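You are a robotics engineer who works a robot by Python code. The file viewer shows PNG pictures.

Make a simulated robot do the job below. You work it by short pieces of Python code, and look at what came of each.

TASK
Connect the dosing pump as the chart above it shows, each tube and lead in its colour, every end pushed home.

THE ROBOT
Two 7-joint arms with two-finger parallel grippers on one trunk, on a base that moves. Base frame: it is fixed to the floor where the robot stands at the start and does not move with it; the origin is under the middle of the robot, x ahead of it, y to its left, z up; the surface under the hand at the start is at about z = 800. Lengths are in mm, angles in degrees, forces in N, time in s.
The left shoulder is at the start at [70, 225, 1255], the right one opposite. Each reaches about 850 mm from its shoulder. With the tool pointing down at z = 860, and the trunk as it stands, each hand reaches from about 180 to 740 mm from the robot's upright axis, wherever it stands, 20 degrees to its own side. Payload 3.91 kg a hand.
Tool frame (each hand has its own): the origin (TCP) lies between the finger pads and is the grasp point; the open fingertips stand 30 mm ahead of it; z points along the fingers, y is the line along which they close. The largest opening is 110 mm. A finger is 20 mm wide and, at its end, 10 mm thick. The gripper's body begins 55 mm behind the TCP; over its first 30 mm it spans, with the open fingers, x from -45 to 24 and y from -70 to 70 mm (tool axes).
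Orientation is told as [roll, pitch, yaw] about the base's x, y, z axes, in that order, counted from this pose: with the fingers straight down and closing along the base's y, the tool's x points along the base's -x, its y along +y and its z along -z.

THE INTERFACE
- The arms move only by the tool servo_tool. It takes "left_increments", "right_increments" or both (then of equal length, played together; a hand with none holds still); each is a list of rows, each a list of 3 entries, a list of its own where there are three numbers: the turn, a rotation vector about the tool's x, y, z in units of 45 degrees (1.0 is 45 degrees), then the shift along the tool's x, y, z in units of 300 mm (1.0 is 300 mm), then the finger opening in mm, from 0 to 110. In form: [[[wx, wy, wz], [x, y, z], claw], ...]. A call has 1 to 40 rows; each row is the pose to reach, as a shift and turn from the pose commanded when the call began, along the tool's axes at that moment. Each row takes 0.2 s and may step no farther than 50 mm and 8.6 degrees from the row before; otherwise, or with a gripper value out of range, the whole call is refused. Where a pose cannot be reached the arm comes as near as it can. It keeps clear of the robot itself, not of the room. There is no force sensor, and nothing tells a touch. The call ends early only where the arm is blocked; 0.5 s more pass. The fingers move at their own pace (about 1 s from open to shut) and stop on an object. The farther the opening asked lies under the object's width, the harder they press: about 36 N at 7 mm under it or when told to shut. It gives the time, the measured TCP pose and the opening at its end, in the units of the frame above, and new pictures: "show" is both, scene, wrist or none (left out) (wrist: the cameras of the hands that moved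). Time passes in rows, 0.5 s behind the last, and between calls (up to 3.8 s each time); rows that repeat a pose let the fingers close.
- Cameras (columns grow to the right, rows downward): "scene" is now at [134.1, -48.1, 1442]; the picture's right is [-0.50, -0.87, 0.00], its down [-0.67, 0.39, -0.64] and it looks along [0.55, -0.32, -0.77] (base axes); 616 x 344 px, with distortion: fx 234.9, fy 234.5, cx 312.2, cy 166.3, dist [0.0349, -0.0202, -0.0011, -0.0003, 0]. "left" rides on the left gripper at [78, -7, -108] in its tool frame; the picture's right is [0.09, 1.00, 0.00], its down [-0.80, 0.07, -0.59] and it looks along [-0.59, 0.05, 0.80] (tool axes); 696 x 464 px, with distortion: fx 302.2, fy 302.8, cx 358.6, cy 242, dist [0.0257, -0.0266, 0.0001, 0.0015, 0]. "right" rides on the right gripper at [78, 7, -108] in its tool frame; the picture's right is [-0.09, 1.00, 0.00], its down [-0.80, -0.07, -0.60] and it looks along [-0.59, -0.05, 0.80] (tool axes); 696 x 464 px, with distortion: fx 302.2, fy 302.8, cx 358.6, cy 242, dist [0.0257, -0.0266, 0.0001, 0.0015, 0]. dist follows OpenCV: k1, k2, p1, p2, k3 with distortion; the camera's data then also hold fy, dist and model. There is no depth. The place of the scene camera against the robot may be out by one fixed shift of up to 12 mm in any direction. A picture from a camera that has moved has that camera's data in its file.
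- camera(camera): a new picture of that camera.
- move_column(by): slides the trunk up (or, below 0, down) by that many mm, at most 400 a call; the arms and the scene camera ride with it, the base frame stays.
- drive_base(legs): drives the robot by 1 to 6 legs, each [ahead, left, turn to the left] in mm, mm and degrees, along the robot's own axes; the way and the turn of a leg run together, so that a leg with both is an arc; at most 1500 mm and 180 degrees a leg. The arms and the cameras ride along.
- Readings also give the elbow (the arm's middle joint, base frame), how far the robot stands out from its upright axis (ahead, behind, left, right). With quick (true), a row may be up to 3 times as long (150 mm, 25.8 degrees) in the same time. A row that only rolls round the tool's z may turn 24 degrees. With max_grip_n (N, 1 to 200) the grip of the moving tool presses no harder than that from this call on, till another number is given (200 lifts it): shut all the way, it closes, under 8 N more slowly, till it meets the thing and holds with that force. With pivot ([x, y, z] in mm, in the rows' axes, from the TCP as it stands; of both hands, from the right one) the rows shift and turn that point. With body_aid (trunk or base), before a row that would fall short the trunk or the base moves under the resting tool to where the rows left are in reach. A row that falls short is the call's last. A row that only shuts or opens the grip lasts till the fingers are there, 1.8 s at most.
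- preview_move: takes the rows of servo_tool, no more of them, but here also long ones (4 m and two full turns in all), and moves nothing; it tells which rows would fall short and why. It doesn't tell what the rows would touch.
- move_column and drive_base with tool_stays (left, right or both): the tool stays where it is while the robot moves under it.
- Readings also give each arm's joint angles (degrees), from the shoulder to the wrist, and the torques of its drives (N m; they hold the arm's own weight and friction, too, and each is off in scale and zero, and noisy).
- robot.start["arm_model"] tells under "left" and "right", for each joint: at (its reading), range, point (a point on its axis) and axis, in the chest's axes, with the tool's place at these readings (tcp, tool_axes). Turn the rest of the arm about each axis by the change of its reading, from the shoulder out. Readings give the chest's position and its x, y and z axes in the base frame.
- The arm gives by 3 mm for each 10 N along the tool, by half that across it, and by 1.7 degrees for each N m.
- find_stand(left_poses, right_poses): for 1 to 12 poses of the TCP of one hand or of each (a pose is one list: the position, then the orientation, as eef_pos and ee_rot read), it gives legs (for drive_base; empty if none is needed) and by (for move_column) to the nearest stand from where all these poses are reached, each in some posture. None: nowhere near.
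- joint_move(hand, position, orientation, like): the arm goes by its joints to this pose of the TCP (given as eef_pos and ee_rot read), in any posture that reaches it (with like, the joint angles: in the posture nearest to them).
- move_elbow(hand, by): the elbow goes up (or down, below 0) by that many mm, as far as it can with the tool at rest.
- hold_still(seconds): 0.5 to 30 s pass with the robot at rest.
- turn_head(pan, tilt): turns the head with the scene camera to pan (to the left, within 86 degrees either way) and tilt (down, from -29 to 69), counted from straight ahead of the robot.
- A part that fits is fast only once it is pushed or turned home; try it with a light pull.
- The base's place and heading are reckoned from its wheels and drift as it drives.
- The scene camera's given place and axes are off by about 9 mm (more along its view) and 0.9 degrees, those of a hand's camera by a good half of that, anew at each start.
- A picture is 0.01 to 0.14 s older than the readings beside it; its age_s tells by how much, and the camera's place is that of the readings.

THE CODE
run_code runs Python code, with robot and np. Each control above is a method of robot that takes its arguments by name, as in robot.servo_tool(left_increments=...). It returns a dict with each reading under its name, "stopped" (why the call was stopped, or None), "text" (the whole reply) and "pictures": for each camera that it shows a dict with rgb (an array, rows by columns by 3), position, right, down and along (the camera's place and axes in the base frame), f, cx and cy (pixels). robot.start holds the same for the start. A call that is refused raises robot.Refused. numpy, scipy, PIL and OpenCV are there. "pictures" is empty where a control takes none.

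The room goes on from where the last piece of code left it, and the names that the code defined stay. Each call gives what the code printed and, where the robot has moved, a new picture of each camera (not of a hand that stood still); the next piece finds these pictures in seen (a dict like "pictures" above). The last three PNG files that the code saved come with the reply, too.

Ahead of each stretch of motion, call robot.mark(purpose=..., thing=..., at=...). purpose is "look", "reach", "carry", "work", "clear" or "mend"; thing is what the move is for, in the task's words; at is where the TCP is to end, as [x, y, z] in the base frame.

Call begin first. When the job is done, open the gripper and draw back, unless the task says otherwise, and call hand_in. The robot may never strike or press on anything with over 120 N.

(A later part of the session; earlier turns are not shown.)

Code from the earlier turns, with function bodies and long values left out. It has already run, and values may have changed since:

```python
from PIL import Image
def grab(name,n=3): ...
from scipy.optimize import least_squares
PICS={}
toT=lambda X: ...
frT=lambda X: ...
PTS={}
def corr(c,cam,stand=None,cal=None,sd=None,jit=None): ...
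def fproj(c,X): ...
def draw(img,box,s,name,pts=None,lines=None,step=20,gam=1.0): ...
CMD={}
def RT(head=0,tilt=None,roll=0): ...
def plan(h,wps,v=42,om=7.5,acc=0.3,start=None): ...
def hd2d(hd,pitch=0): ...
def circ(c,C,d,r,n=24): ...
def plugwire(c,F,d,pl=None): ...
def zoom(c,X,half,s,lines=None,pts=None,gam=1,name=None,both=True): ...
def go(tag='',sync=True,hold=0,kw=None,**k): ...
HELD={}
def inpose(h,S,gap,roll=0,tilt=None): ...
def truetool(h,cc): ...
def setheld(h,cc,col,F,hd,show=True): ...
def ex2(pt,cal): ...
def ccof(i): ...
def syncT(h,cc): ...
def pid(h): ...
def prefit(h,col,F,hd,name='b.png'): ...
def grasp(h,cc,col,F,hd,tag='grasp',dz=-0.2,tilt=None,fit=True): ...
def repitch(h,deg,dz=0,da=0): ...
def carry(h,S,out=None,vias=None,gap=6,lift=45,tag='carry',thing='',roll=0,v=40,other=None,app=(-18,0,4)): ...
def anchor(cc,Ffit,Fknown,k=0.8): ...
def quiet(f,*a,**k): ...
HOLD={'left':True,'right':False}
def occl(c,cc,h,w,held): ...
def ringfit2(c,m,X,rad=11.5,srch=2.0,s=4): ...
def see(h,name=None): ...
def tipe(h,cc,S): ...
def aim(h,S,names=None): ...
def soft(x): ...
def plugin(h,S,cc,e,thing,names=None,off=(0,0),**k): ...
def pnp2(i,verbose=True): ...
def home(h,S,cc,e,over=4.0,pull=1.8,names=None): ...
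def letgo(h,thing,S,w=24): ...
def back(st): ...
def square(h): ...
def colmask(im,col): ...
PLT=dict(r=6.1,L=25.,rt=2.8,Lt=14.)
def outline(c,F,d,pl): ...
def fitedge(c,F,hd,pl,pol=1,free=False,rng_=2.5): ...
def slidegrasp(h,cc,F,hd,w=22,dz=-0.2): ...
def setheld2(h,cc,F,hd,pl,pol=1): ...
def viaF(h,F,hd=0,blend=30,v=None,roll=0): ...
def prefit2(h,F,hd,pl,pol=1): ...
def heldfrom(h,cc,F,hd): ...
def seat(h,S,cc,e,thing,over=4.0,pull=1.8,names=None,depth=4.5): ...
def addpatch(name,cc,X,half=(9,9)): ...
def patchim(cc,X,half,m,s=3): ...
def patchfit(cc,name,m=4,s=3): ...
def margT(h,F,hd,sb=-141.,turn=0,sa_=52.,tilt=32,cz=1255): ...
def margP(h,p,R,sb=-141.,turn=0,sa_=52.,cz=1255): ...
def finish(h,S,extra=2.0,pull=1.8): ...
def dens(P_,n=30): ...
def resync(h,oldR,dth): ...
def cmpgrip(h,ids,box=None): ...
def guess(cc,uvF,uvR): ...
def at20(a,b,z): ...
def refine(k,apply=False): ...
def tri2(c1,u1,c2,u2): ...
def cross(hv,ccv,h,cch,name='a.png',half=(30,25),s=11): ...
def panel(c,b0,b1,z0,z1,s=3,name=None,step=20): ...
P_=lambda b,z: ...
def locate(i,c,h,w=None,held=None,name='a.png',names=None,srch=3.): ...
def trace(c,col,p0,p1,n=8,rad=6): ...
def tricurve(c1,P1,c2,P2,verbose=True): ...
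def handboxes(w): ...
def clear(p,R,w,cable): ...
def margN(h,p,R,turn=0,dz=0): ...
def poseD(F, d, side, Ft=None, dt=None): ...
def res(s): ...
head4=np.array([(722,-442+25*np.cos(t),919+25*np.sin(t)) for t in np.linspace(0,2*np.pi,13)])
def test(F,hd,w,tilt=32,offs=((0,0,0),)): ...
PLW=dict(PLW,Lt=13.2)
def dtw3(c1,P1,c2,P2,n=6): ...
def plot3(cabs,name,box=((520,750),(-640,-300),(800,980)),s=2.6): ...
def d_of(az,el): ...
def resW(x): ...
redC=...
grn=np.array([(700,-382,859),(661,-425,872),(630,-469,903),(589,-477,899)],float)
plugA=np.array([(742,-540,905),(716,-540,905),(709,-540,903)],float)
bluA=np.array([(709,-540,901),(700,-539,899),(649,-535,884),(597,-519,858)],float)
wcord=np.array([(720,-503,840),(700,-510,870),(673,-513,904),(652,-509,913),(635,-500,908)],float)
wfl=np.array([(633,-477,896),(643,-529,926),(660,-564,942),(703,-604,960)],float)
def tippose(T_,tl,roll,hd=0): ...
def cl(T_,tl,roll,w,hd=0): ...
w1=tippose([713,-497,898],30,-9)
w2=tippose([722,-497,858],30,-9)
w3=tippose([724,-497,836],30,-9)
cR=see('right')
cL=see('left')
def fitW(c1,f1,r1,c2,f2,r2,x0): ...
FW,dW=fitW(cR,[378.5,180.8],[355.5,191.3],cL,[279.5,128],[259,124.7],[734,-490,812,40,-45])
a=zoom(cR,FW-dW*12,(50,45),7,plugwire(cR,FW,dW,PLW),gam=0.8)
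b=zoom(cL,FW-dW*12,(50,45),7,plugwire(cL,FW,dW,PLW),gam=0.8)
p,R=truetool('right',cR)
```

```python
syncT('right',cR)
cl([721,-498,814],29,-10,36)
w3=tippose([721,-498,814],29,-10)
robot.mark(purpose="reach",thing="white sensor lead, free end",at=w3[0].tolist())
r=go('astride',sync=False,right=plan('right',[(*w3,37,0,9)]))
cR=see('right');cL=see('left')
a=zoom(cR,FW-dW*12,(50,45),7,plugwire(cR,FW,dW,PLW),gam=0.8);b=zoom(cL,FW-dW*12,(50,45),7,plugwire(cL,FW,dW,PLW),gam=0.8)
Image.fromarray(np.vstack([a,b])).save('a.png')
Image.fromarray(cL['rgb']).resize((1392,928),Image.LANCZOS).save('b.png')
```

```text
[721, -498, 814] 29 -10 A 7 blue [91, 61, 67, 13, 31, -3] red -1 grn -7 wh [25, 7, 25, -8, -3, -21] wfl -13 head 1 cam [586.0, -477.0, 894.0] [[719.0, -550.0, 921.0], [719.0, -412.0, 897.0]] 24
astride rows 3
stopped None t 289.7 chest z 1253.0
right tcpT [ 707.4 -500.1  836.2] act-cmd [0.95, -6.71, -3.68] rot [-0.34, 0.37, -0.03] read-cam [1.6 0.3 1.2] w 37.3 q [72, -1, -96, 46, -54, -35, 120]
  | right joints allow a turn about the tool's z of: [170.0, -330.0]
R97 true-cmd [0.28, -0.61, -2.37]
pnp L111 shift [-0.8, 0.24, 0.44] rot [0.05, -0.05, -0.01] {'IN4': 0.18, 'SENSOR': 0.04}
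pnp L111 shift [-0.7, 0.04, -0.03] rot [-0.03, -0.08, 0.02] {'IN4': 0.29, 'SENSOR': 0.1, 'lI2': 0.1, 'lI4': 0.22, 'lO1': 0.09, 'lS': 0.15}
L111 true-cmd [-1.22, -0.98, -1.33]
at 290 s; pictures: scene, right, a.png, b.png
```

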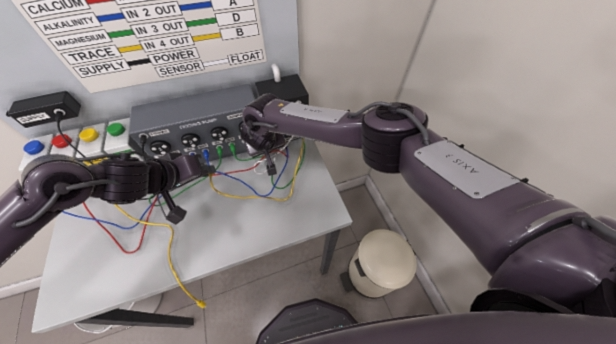

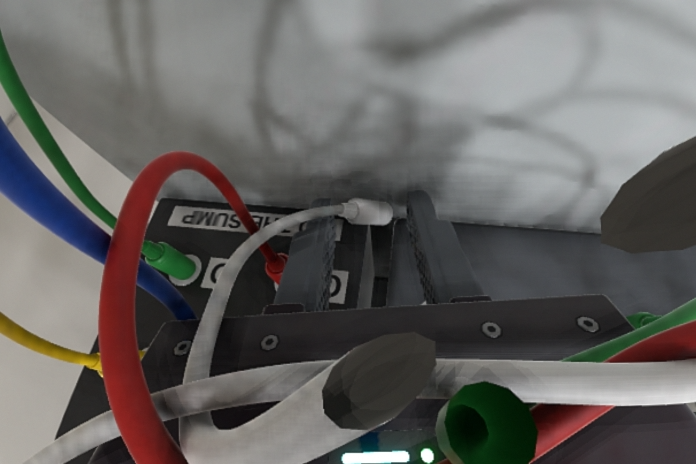

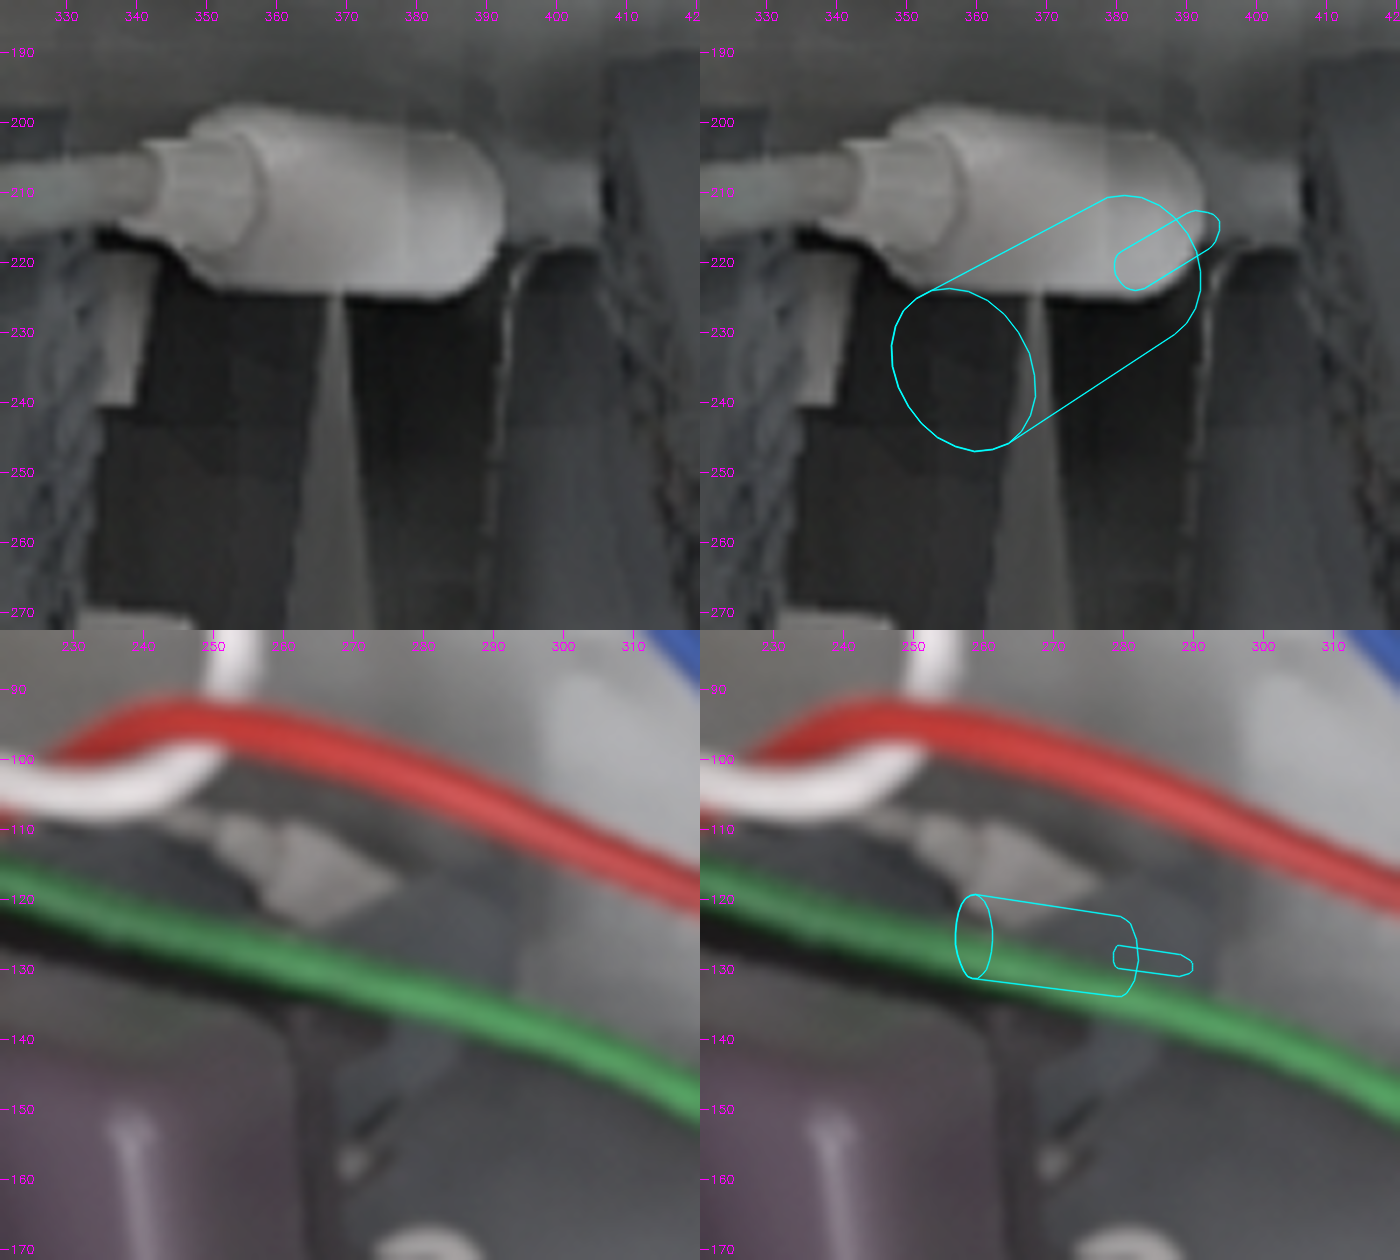

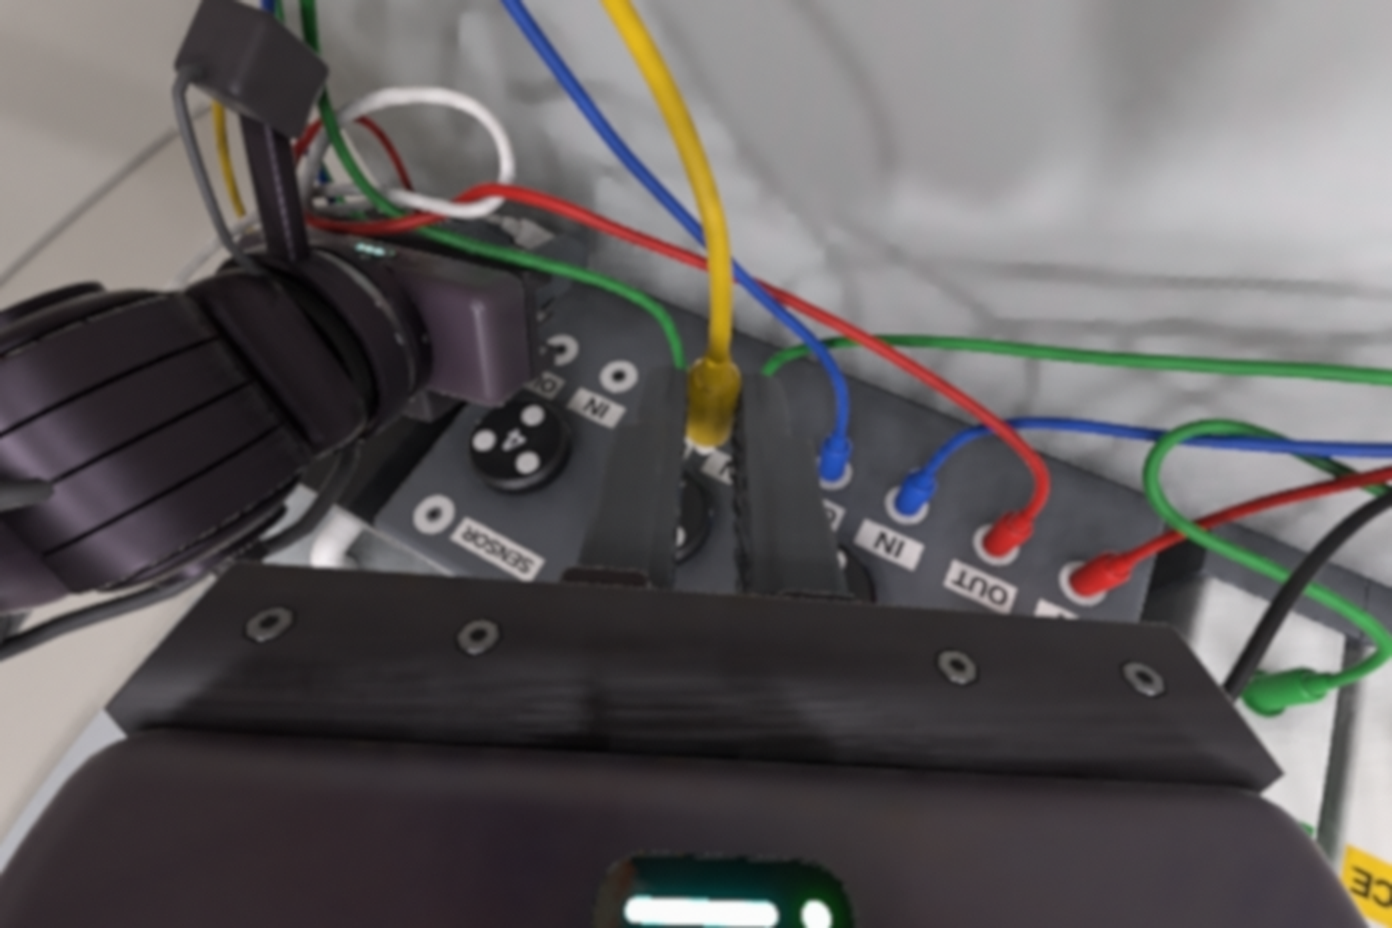

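```python
for dz in (0,2.3):
    c_=dict(cR);c_['position']=cR['position']+frT([-0.3,0.6,1.0])*dz
    F_,d_=fitW(c_,[382,213.3],[356,210.8],cL,[279.5,123.5],[259.5,115.6],[734,-490,812,40,-30])
    p,R=truetool('right',c_);print(toT(p),toT(p+R@[0,0,30]),'Ft',((F_-p)@R).round(1),'rear',((F_-25*d_-p)@R).round(1),(d_@R).round(2))
a=zoom(c_,F_-d_*12,(50,45),7,plugwire(c_,F_,d_,PLW),gam=0.7);b=zoom(cL,F_-d_*12,(50,45),7,plugwire(cL,F_,d_,PLW)+[fproj(cL,np.array([p+R@[x,y,z] for x,z in((10,0),(10,30),(-10,30),(-10,0))])) for y in(18.6,28.6)],gam=0.6)
Image.fromarray(np.vstack([a,b])).save('a.png')
```

```text
[ 729.6 -492.9  807.3   31.   -26.9] [-0.2 -0.4 -0.2  1.5  0.5  0.9  1.1 -3. ] d [ 0.8  0.5 -0.5] tip [ 739.7 -486.9  801.3] rear [ 710.5 -504.4  818.6]
[ 706.7 -494.1  837.5] [ 721.1 -498.8  811.6] Ft [-5.9  6.5 36.8] rear [ 6.5 -6.8 19.7] [-0.5  0.5  0.7]
[ 728.1 -491.5  809.7   30.7  -27. ] [ 0.  -1.2  0.1  0.7 -0.4  2.4 -0.  -1.5] d [ 0.8  0.5 -0.5] tip [ 738.2 -485.5  803.7] rear [ 709.  -502.9  821.1]
[ 706.  -492.7  839.8] [ 720.4 -497.4  813.9] Ft [-5.3  6.6 36.4] rear [ 7.1 -6.7 19.2] [-0.5  0.5  0.7]
at 290 s; pictures: a.png
```

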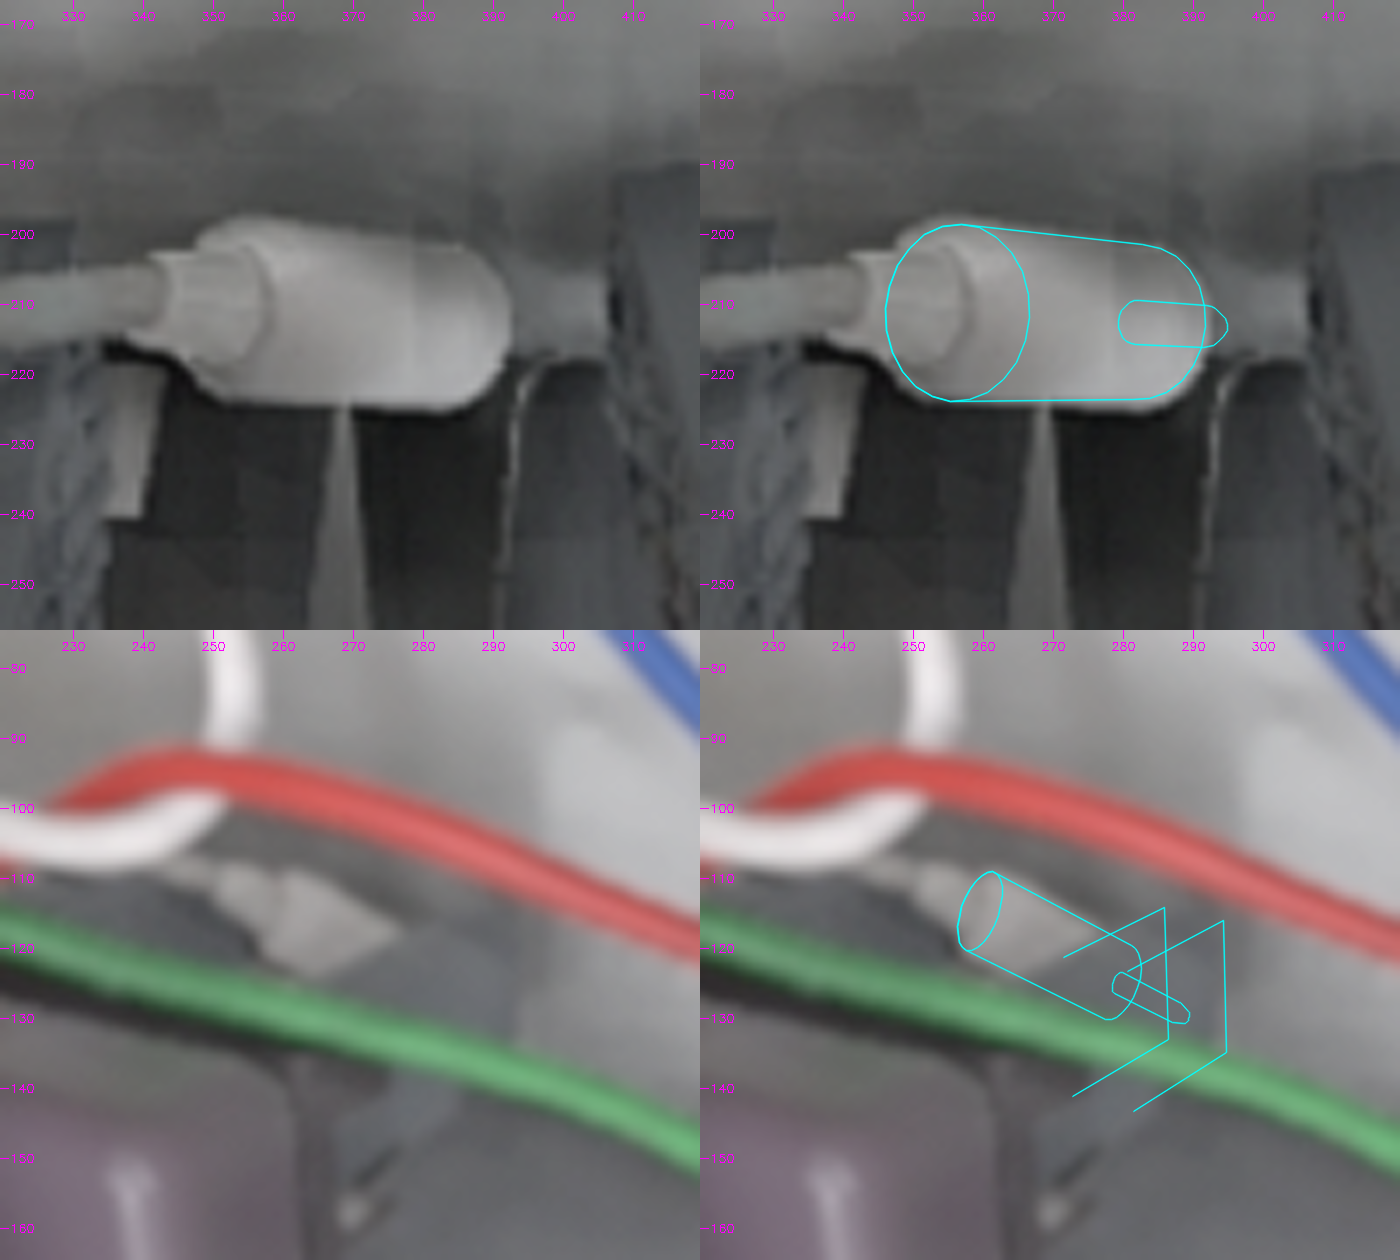

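```python
p,R=CMD['right']
r=go('graspW2',sync=False,hold=1,right=[(p,R,24),(p,R,2)])
cR=see('right');cL=see('left')
p,R=truetool('right',cR)
a=zoom(cR,p+R@[0,0,28],(45,40),8,gam=0.7,both=False);b=zoom(cL,p+R@[0,0,28],(45,40),8,gam=0.6,both=False)
Image.fromarray(np.hstack([a,b])).save('a.png')
```

```text
graspW2 rows 3
stopped None t 290.9 chest z 1252.0
right tcpT [ 707.  -498.5  837.1] act-cmd [0.53, -5.11, -2.73] rot [0.1, 0.38, 0.14] read-cam [1.  0.3 0.8] w 11.3 q [72, -1, -95, 46, -54, -34, 120]
  | right joints allow a turn about the tool's z of: [170.0, -330.0]
pnp R98 shift [0.05, 1.12, 1.91] rot [-0.01, -0.07, -0.01] {'lD': 0.01}
R98 true-cmd [-0.13, 0.65, -0.68]
pnp L112 shift [-0.64, 0.1, 0.4] rot [0.04, -0.04, -0.01] {'IN4': 0.14, 'SENSOR': 0.03}
pnp L112 shift [-0.63, -0.06, -0.04] rot [-0.03, -0.08, 0.02] {'IN4': 0.22, 'SENSOR': 0.08, 'lI2': 0.1, 'lI4': 0.23, 'lO1': 0.08, 'lS': 0.17}
L112 true-cmd [-1.25, -1.07, -1.35]
at 291 s; pictures: scene, right, a.png
```

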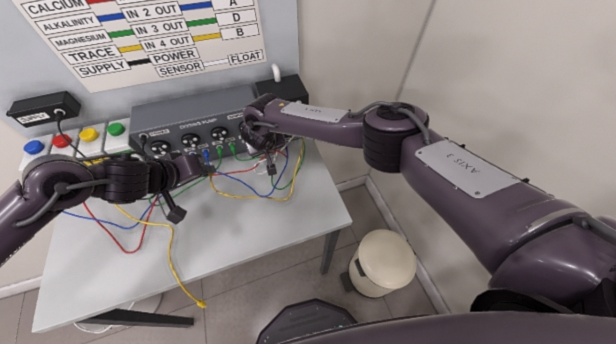

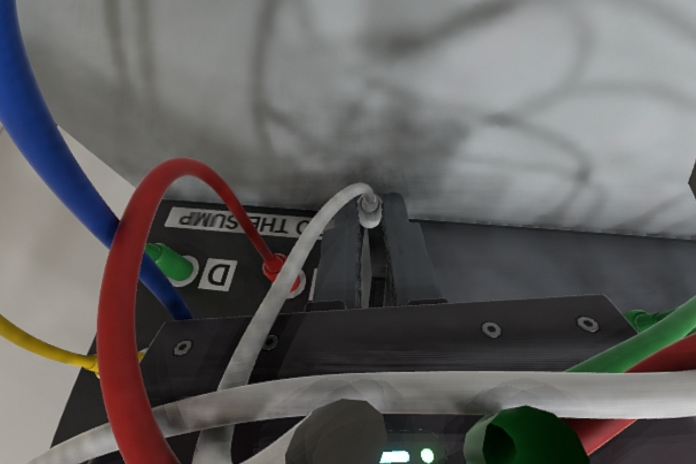

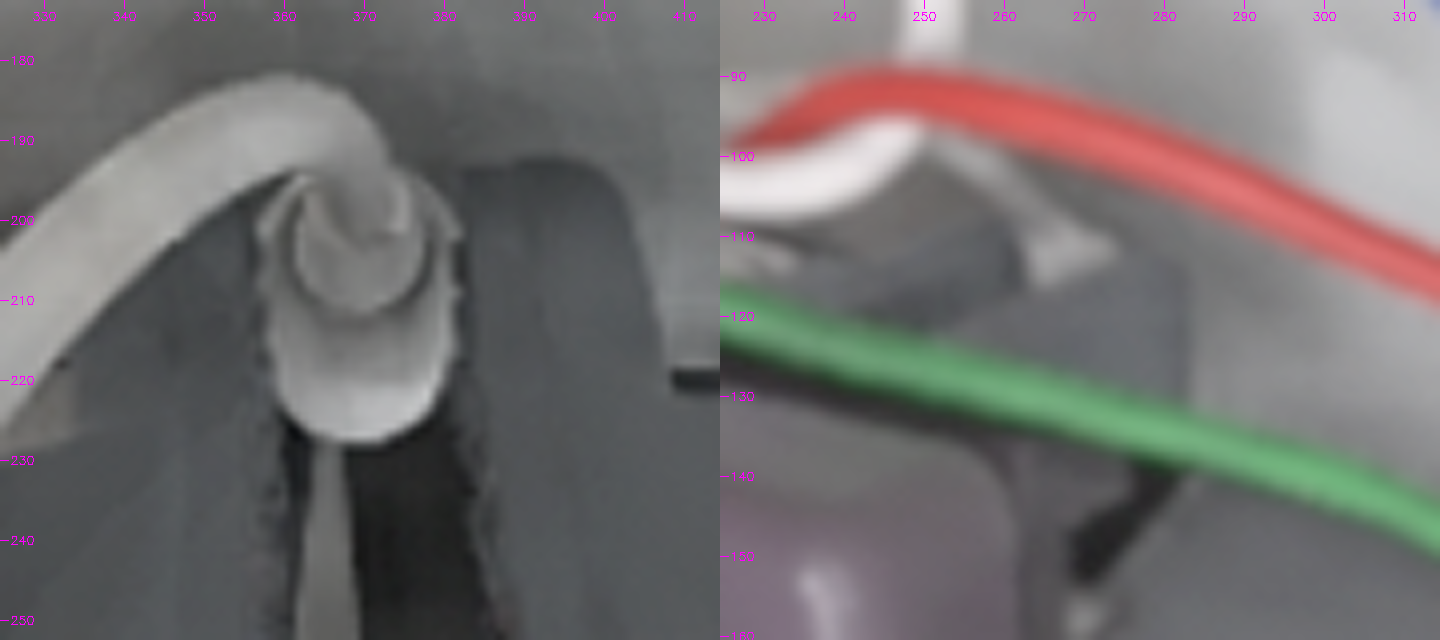

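```python
syncT('right',cR);HOLD['right']=True
a_=np.radians(44);HELD['right']=(np.array([-7.5,0,38.0]),np.array([-np.sin(a_),0,np.cos(a_)]))
p,R=truetool('right',cR);F_=p+R@HELD['right'][0];d_=R@HELD['right'][1];print(toT(F_),toT(F_+13.2*d_))
w1=tippose([715,-497,840],29,-10);w2=tippose([706,-497,900],30,-8);w3=tippose([698,-510,960],36,2)
w4=viaF('right',[700,-562,982],0,0,None,18)
print(margN('right',w4[0],w4[1]))
robot.mark(purpose="carry",thing="white sensor lead, free end",at=w4[0].tolist())
r=go('liftW2',sync=False,right=plan('right',[(*w1,2,10,16),(*w2,2,20,24),(*w3,2,25,26),w4]))
cR=see('right');cL=see('left')
p,R=truetool('right',cR);F_=p+R@HELD['right'][0];d_=R@HELD['right'][1]
a=zoom(cR,F_,(35,30),10,plugwire(cR,F_,d_,PLW),gam=0.7);b=zoom(cL,F_,(35,30),10,plugwire(cL,F_,d_,PLW),gam=0.6)
Image.fromarray(np.vstack([a,b])).save('a.png')
Image.fromarray(cL['rgb']).resize((1392,928),Image.LANCZOS).save('b.png')
```

```text
[ 731.2 -497.9  809.9] [ 743.8 -498.5  806. ]
(39, [59, 40, -64, 100, -45, -39, 118])
liftW2 rows 11
stopped None t 293.6 chest z 1250.7
right tcpT [ 666.6 -575.5 1001.5] act-cmd [-0.9, -7.05, -0.51] rot [-0.21, 0.21, -0.45] read-cam [ 1.6  0.3 -0.6] w 11.3 q [73, 43, -82, 101, -41, -34, 128]
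  | right joints allow a turn about the tool's z of: [140.0, -340.0]
pnp R99 shift [1.5, 0.19, 1.4] rot [0.17, -0.01, -0.04] {'IN4': 0.08, 'OUT4': 0.05, 'SENSOR': 0.06}
pnp R99 shift [2.73, 0.56, 1.88] rot [0.11, 0.19, 0.01] {'IN4': 0.09, 'OUT4': 0.09, 'SENSOR': 0.18, 'lI4': 0.17, 'lO4': 0.21, 'lA': 0.17, 'lD': 0.39, 'lS': 0.56}
R99 true-cmd [0.93, -1.74, 0.91]
pnp L113 shift [-0.78, 0.08, 0.41] rot [0.1, -0.08, -0.0] {'IN4': 0.04, 'OUT4': 0.07, 'SENSOR': 0.06}
pnp L113 shift [-0.75, -0.35, -0.19] rot [-0.01, -0.11, 0.08] {'IN4': 0.14, 'OUT4': 0.17, 'SENSOR': 0.18, 'lI2': 0.11, 'lI4': 0.17, 'lO1': 0.1, 'lA': 0.13, 'lC': 0.1, 'lD': 0.06, 'lB': 0.1, 'lF': 0.06, 'lS': 0.22}
L113 true-cmd [-1.21, -1.77, -1.39]
at 294 s; pictures: scene, right, a.png, b.png
```

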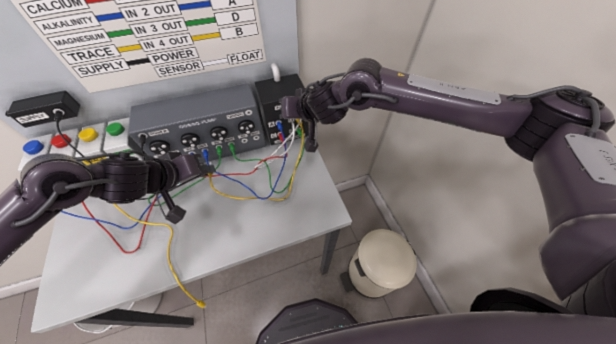

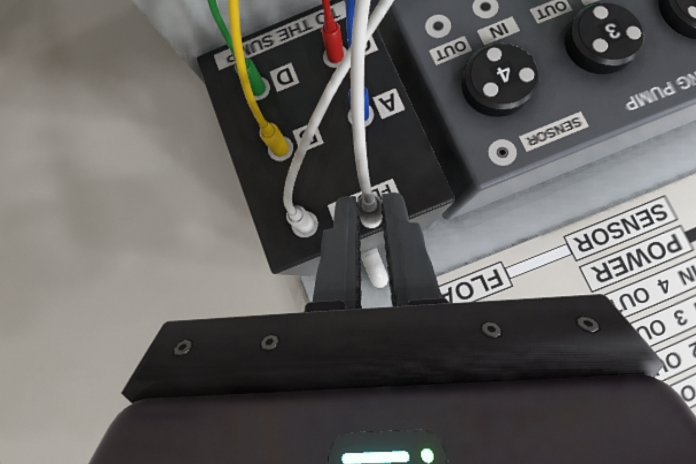

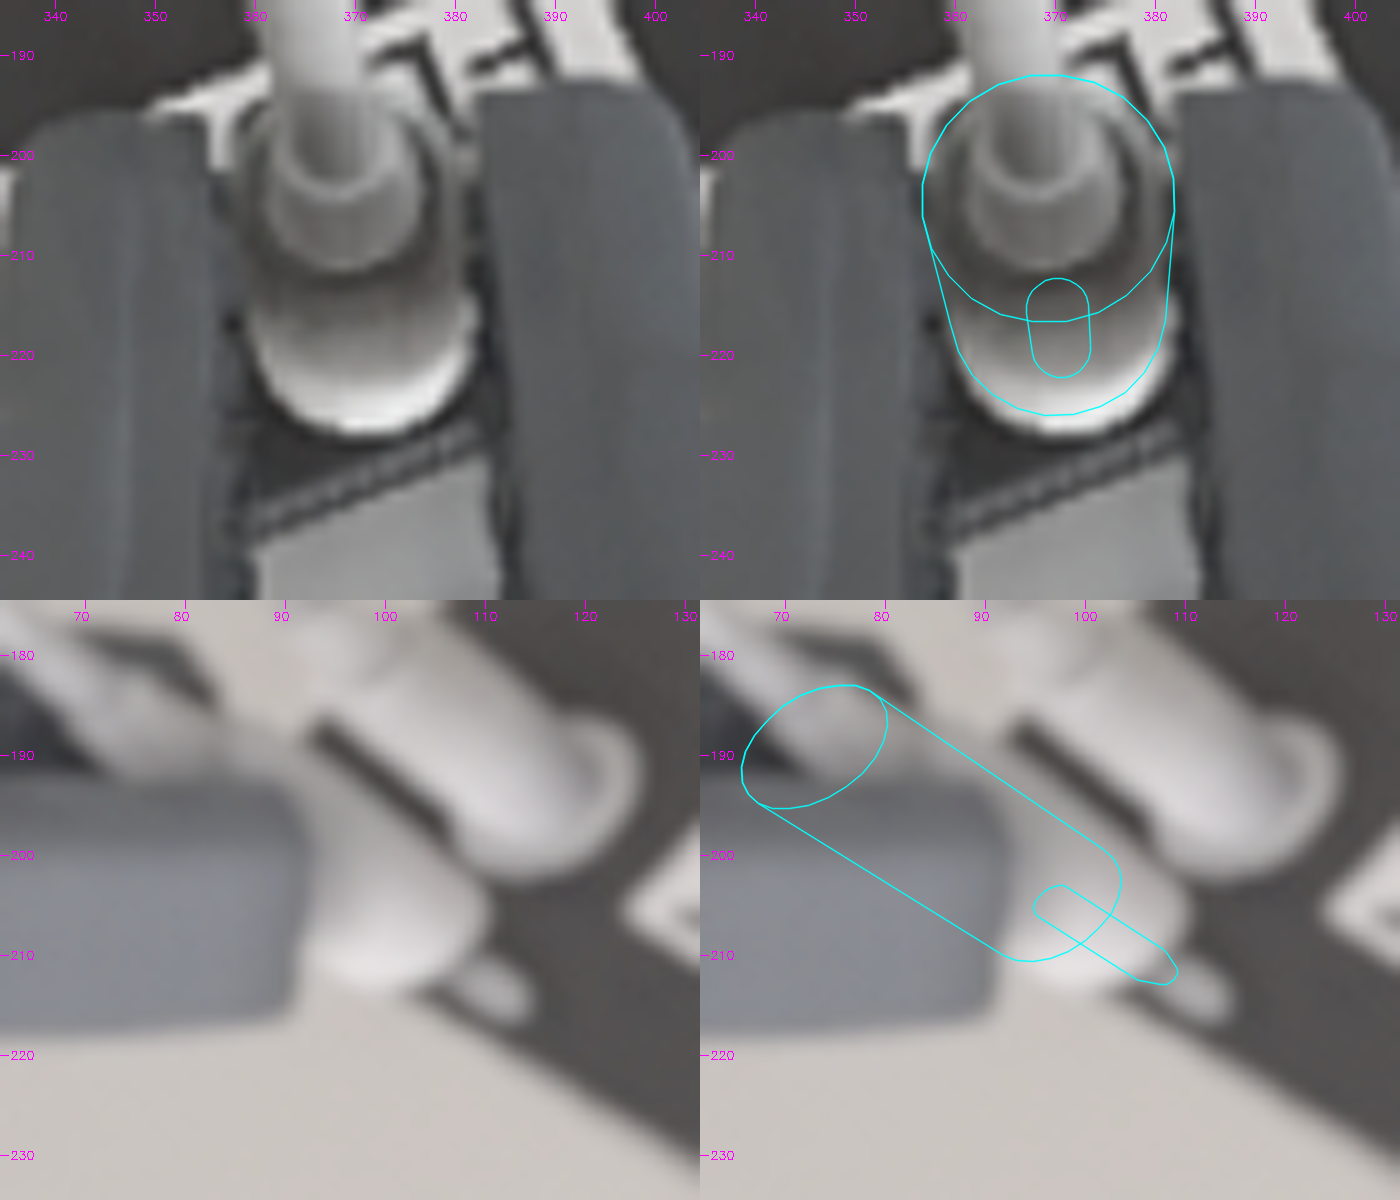

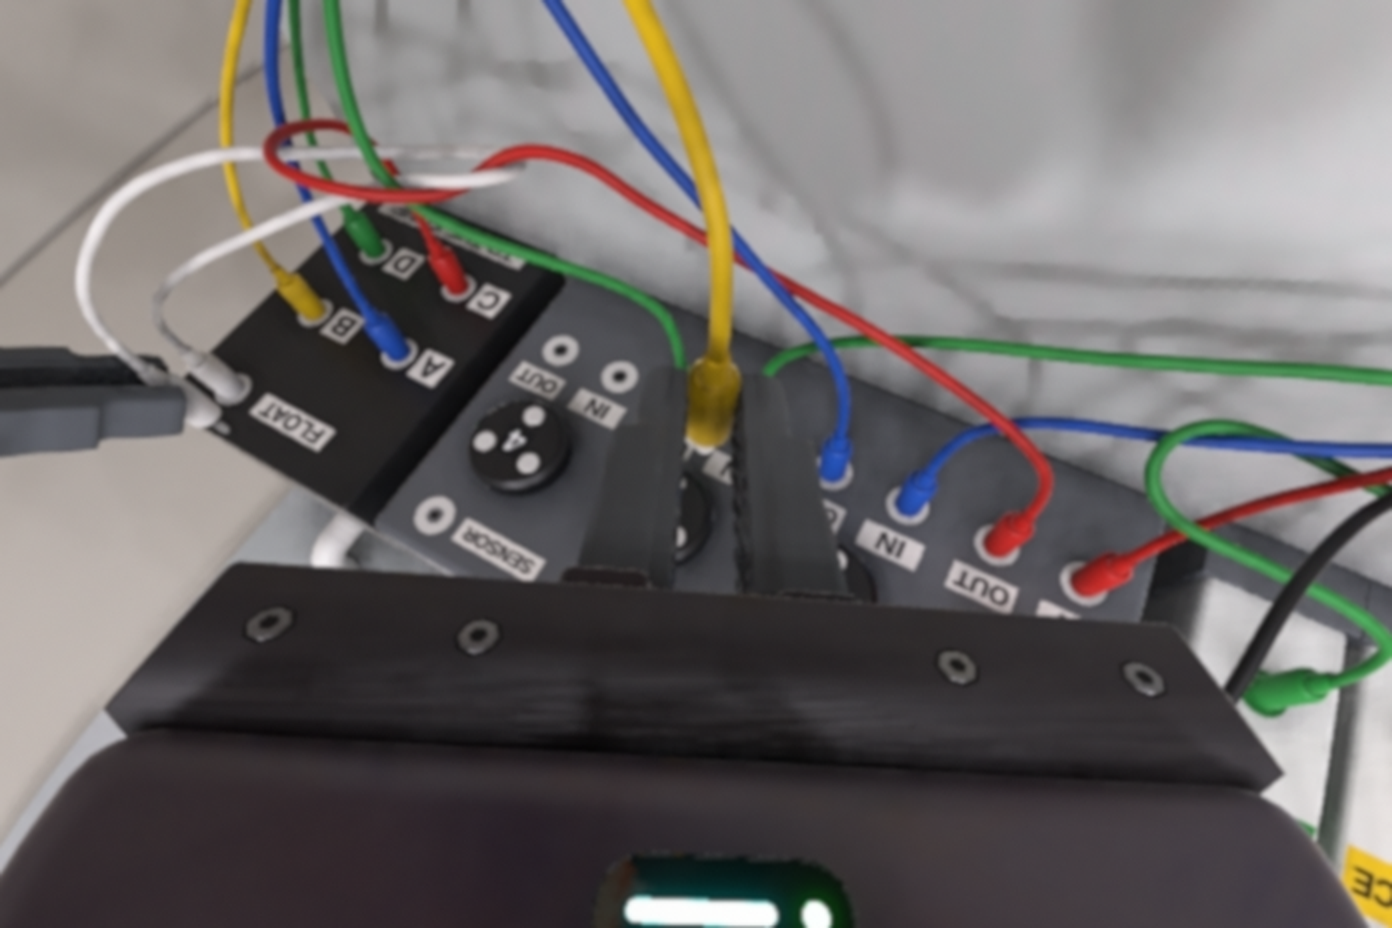

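```python
p,R=truetool('right',cR)
def resH(x):
    Ft=x[:3];dt=np.array([-np.sin(np.radians(x[3])),np.sin(np.radians(x[4])),np.cos(np.radians(x[3]))]);dt/=np.linalg.norm(dt)
    X=np.array([p+R@(Ft+dt*s) for s in(0,-25,12.3)]);a=fproj(cR,X);b=fproj(cL,X)
    return np.r_[(a[0]-[370.7,217.4])/.25,(a[1]-[368.9,203.9])/.25,(b[0]-[102.3,207.3])/1,(b[1]-[77.5,190.3])/1.5,(b[2]-[113,214.6])/1]
o=least_squares(resH,[-8,0,40,44,0]);print(o.x.round(2),o.fun.round(1));x=o.x
dt=np.array([-np.sin(np.radians(x[3])),np.sin(np.radians(x[4])),np.cos(np.radians(x[3]))]);HELD['right']=(x[:3].copy(),dt/np.linalg.norm(dt))
F_=p+R@HELD['right'][0];d_=R@HELD['right'][1]
fing=lambda c:[fproj(c,np.array([p+R@[x,y,z] for x,z in((10,0),(10,30),(-10,30),(-10,0))])) for y in(5.8,15.8)]
a=zoom(cR,F_,(35,30),10,plugwire(cR,F_,d_,PLW)+[circ(cR,F_-25*d_,d_,4.1),circ(cR,F_-33*d_,d_,3)],gam=0.7);b=zoom(cL,F_,(35,30),10,plugwire(cL,F_,d_,PLW)+fing(cL),gam=0.6)
Image.fromarray(np.vstack([a,b])).save('a.png')
cS=corr(grab('scene'),'scene',4,jit=PICS['S1']['jit'])
draw(cS['rgb'],(170,110,330,220),9,'b.png',step=10)
draw(cL['rgb'],(80,0,440,200),4,'c.png',step=20)
```

```text
[-11.2   0.2  42.   47.5   0.9] [ 0.  -0.6 -0.1  0.3 -0.5  0.6  1.8  0.8 -1.7  0.5]
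at 294 s; pictures: a.png, b.png, c.png
```

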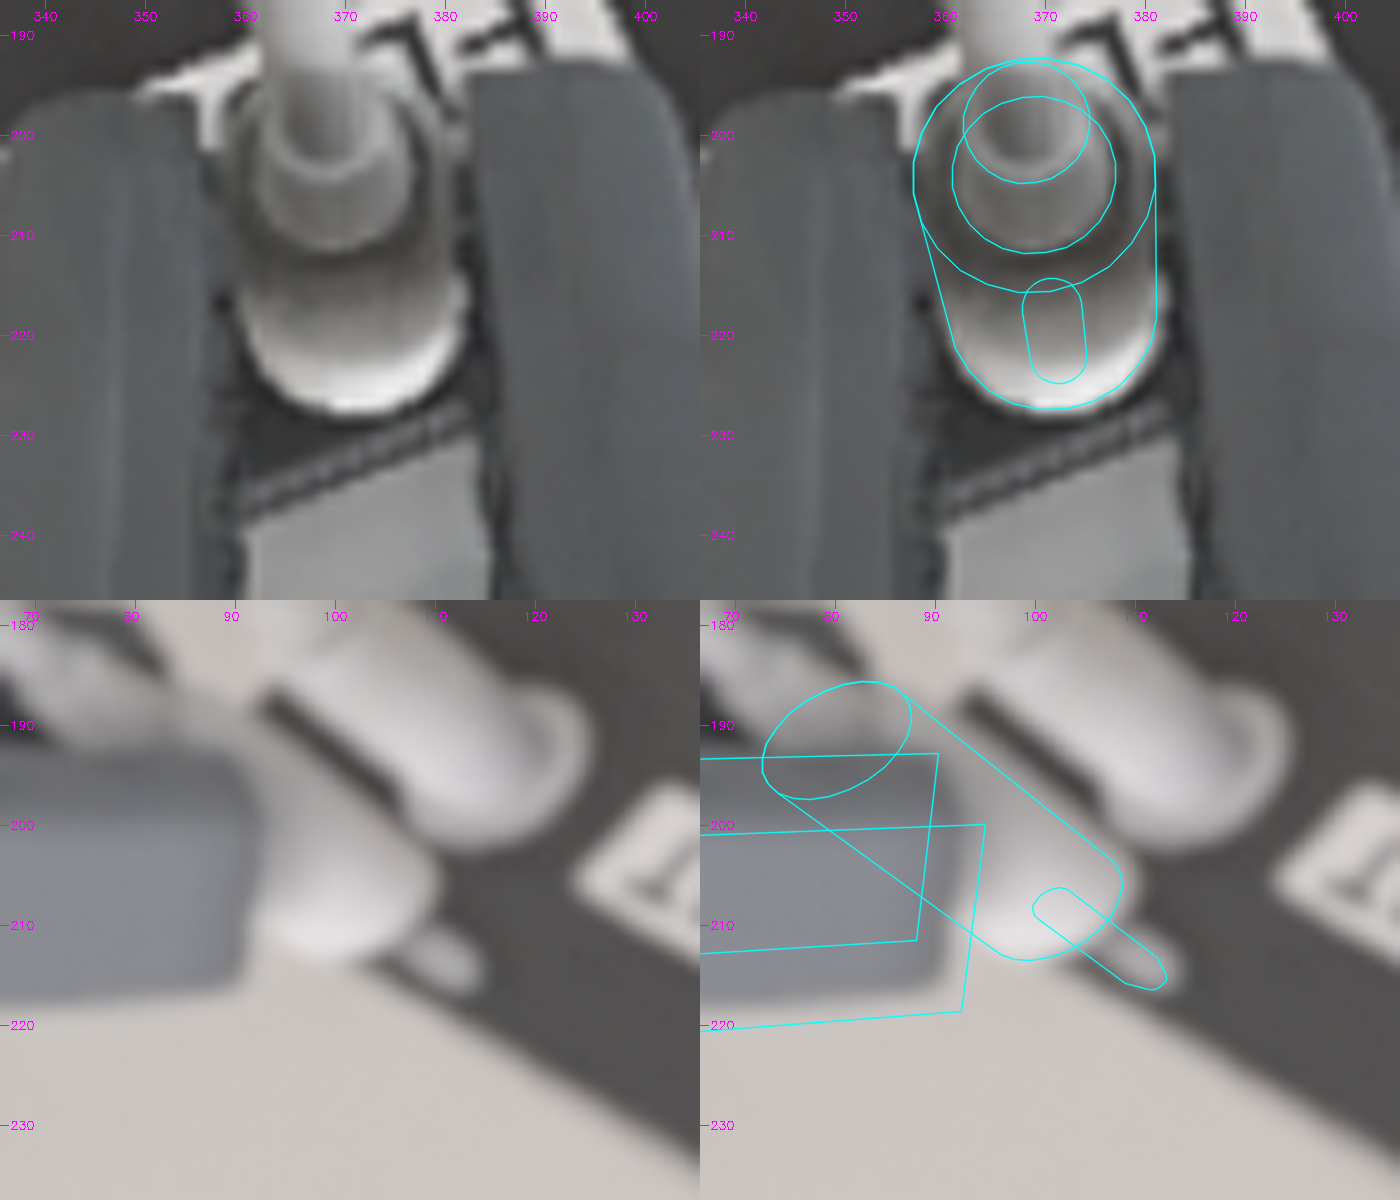

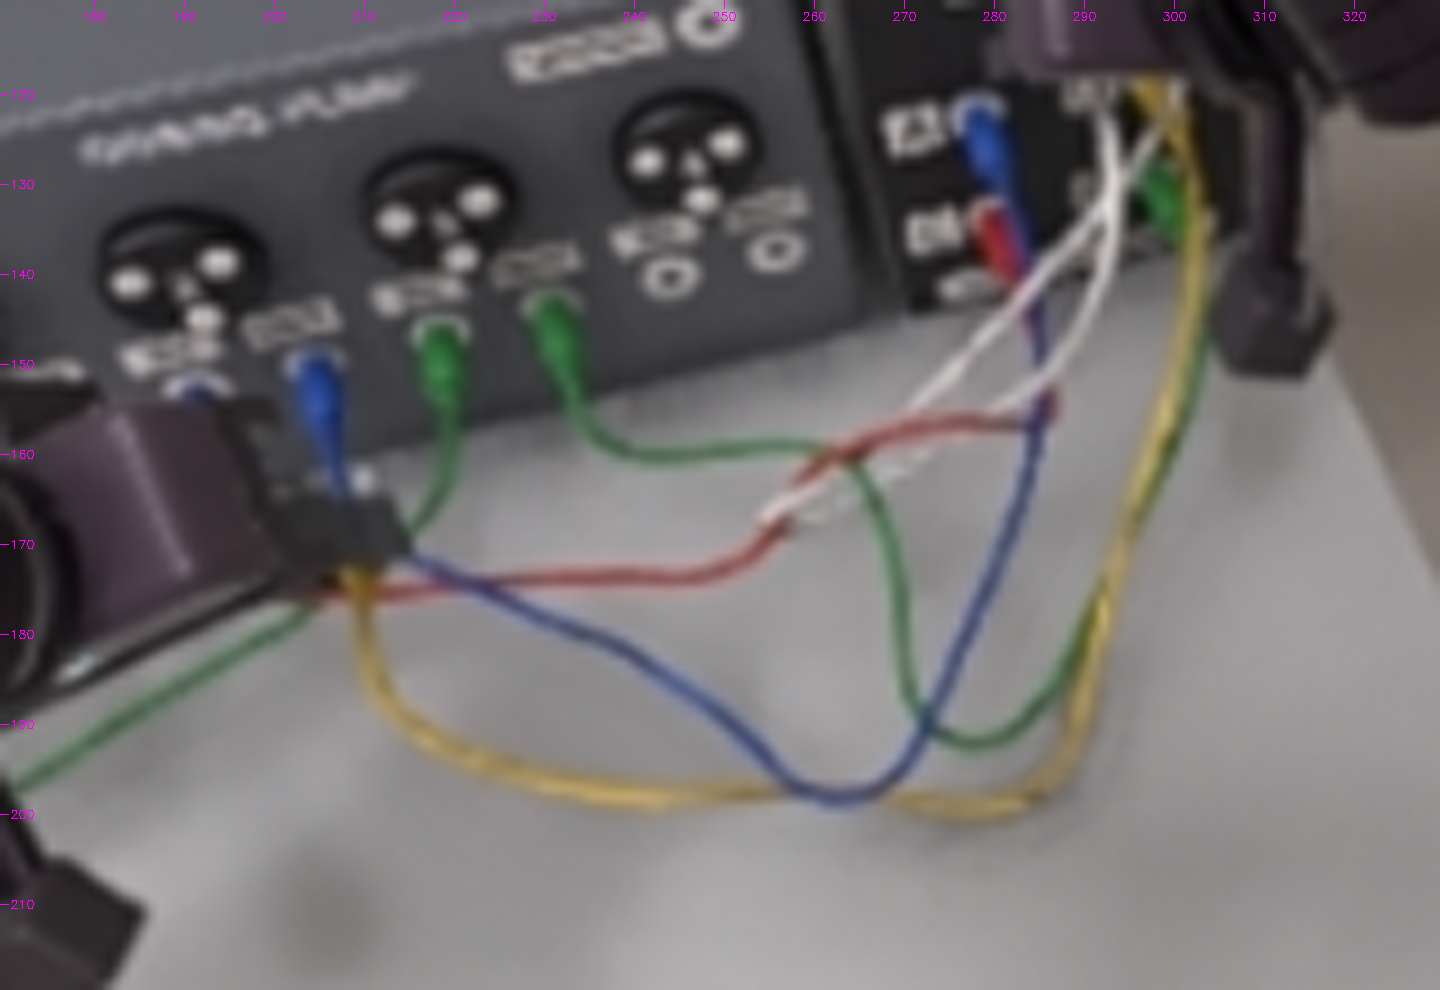

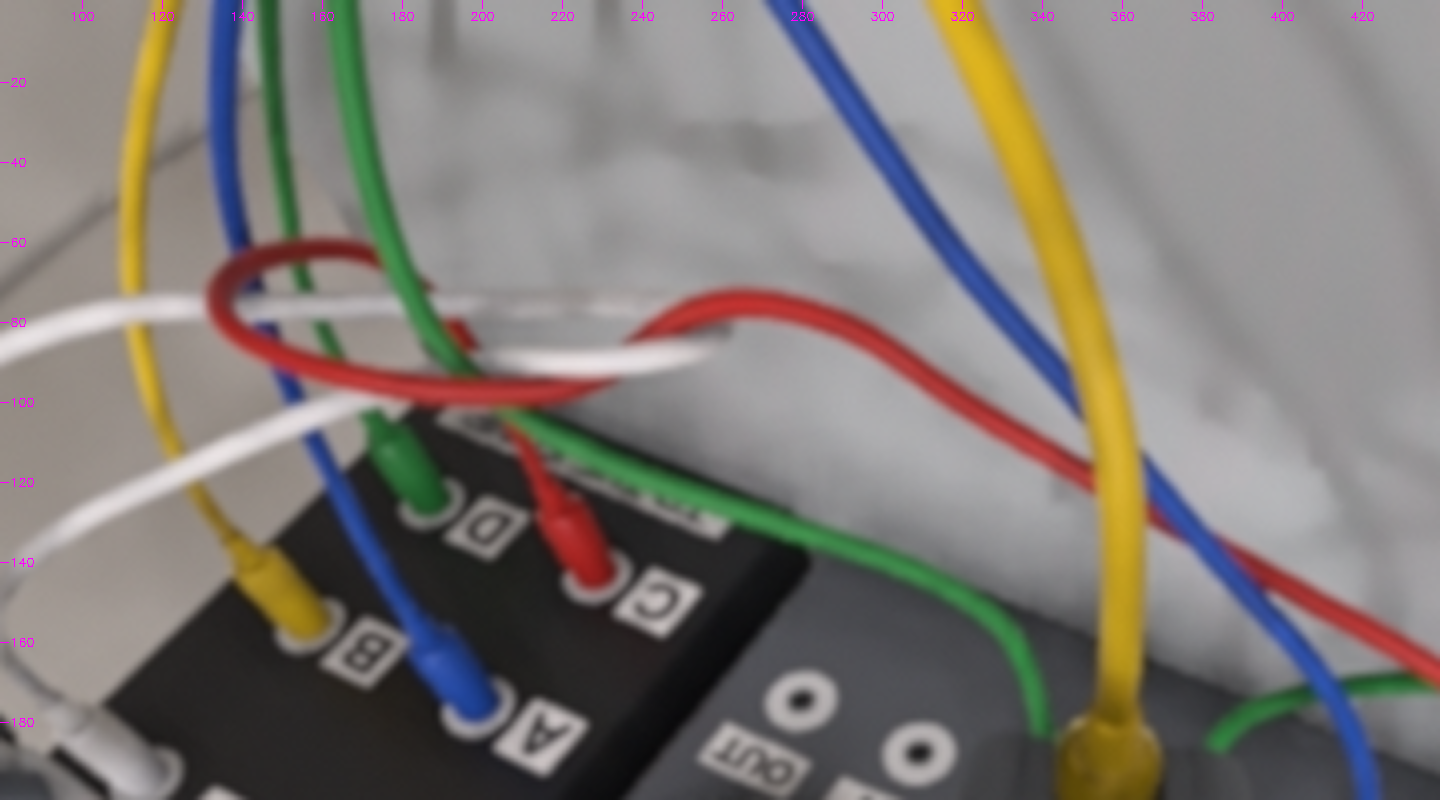

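```python
print('green');grn=tricurve(cL,[(338,175),(325,152),(280,133),(235,118),(203,101),(185,80),(170,40),(165,0)],cS,[(232,151),(235,158),(242,160.3),(252,159.6),(260,159.2),(264.5,161.5),(268,168),(269.8,180),(271,188),(274,191.5)])
print('red');redC=tricurve(cL,[(400,146),(350,119),(300,88),(268,75),(240,85),(215,97),(180,96),(150,88),(133,75),(145,64),(165,62)],cS,[(206,175.7),(225,174.4),(246,173.6),(252,172),(257,168),(259,163),(264,160),(270,157.2),(278,156.4),(285,156.6),(286,154)])
print('white FLOAT leg');wfl=tricurve(cL,[(82,138),(120,118),(170,100),(210,90),(250,88)],cS,[(298,124),(292,133),(280,145.5),(271,155),(258,165),(254,167.5)])
print('white W2 leg');wcord=tricurve(cL,[(45,120),(80,87),(120,76),(180,75),(240,76)],cS,[(292.5,124),(293,135),(291,144),(286,151),(280,155),(270,161.5),(258,166.5)])
for roll in(0,-15,-25):
    for S in('OUT4','IN4'):
        PL=PLT;p,R=inpose('left',PTS[S],-14,roll);print(S,roll,'grn',clear(p,R,12,grn),'red',min(clear(p,R,12,redC)),'wfl',min(clear(p,R,12,wfl)),'wc',min(clear(p,R,12,wcord)),'A',min(clear(p,R,12,plugA)),'cam',toT(p+R@[78,-7,-108]),margN('left',p,R))
```

```text
green
(338, 175) -> [ 696. -383.  859.] miss 0.1 [234. 155.]
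(325, 152) -> [ 677. -395.  855.] miss 0.2 [239. 159.]
(280, 133) -> [ 652. -422.  872.] miss 0.2 [248. 160.]
(235, 118) -> [ 634. -445.  887.] miss 0.0 [256. 159.]
(203, 101) -> [ 620. -460.  894.] miss 0.1 [262. 160.]
(185, 80) -> [ 606. -467.  894.] miss 0.3 [266. 163.]
(170, 40) -> [ 585. -469.  887.] miss 0.2 [268. 170.]
(165, 0) -> [ 567. -467.  879.] miss 0.3 [269. 177.]
red
(400, 146) -> [ 643. -331.  851.] miss 0.5 [219. 175.]
(350, 119) -> [ 629. -367.  856.] miss 0.2 [232. 174.]
(300, 88) -> [ 746. -519.  732.] miss 0.0 [277. 156.]
(268, 75) -> [ 721. -544.  754.] miss 0.0 [285. 156.]
(240, 85) -> [ 674. -510.  823.] miss 0.1 [277. 156.]
(215, 97) -> [ 635. -473.  876.] miss 0.0 [266. 159.]
(180, 96) -> [ 617. -475.  899.] miss 0.0 [267. 159.]
(150, 88) -> [ 583. -447.  924.] miss 0.0 [258. 165.]
(133, 75) -> [ 569. -438.  931.] miss 0.0 [256. 169.]
(145, 64) -> [ 619. -527.  883.] miss 0.0 [285. 157.]
(165, 62) -> [ 629. -529.  867.] miss 2.4 [285. 157.]
white FLOAT leg
(82, 138) -> [ 655. -570.  946.] miss 0.0 [294. 130.]
(120, 118) -> [ 635. -525.  925.] miss 0.1 [282. 144.]
(170, 100) -> [ 622. -486.  902.] miss 0.1 [270. 156.]
(210, 90) -> [ 597. -434.  901.] miss 0.3 [254. 168.]
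(250, 88) -> [ 615. -433.  873.] miss 2.4 [254. 168.]
white W2 leg
(45, 120) -> [ 621. -555.  956.] miss 0.0 [293. 137.]
(80, 87) -> [ 609. -535.  927.] miss 0.1 [288. 149.]
(120, 76) -> [ 584. -471.  924.] miss 0.0 [267. 163.]
(180, 75) -> [ 612. -481.  887.] miss 1.5 [270. 162.]
(240, 76) -> [ 645. -483.  839.] miss 3.7 [270. 162.]
OUT4 0 grn [56, 70, 48, 58, 54, 41] red 46 wfl 13 wc 27 A 37 cam [ 589.3 -468.1  934.4] (33, [55, 12, -59, 64, -51, -60, 107])
IN4 0 grn [28, 46, 22, 45, 36, 41] red 46 wfl 32 wc 51 A 58 cam [ 589.3 -430.   934.4] (36, [40, 13, -40, 74, -36, -70, 79])
OUT4 -15 grn [54, 68, 41, 53, 49, 36] red 49 wfl 30 wc 51 A 57 cam [ 589.3 -448.4  933.6] (39, [51, 20, -57, 72, -45, -47, 109])
IN4 -15 grn [24, 44, 17, 42, 33, 45] red 50 wfl 48 wc 67 A 82 cam [ 589.3 -410.3  933.6] (38, [33, 15, -30, 78, -39, -58, 81])
OUT4 -25 grn [53, 67, 35, 50, 44, 31] red 42 wfl 40 wc 62 A 64 cam [ 589.3 -435.7  930.2] (45, [53, 26, -64, 75, -39, -33, 117])
IN4 -25 grn [23, 42, 13, 40, 29, 47] red 37 wfl 60 wc 74 A 97 cam [ 589.3 -397.6  930.2] (44, [52, 32, -64, 79, -40, -30, 117])
at 294 s; pictures: none, as the robot has not moved
```

```python
PL=PLT;syncT('left',cL)
p1,R1_=inpose('left',PTS['OUT4'],6,-18)
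wps=[viaF('left',[668,-410,932],-3,35,None,-22),viaF('left',[700,-452,895],0,22,28,-18),(p1+frT([-10,0,3]),R1_,2,12,20),(p1,R1_,2,0,10)]
robot.mark(purpose="carry",thing="yellow tube end to OUT 4",at=p1.tolist())
r=go('carryOUT4',sync=False,left=plan('left',wps,v=38))
cL,e=aim('left','OUT4')
```

```text
carryOUT4 rows 10
stopped None t 296.2 chest z 1252.2
left tcpT [ 694.9 -457.1  884.5] act-cmd [1.87, -3.95, 0.96] rot [-0.55, 0.07, -0.14] read-cam [-0.2  0.2 -0.9] w 11.4 q [50, 24, -61, 79, -44, -44, 115]
  | left joints allow a turn about the tool's z of: [350.0, -140.0]
pnp L114 shift [-0.04, -0.63, -0.25] rot [-0.0, 0.01, -0.01] {'OUT4': 0.02}
pnp L114 shift [-0.03, -0.63, -0.13] rot [-0.01, -0.03, 0.02] {'OUT4': 0.44, 'lA': 0.02, 'lC': 0.06, 'lD': 0.15, 'lB': 0.11}
socket-tip OUT4 [4.9, 0.3, -0.99] socket-F [18.9, 0.19, -0.98] yaw -0.4 pitch 0.1 n 5
at 296 s; pictures: scene, left, a.png, b.png
```

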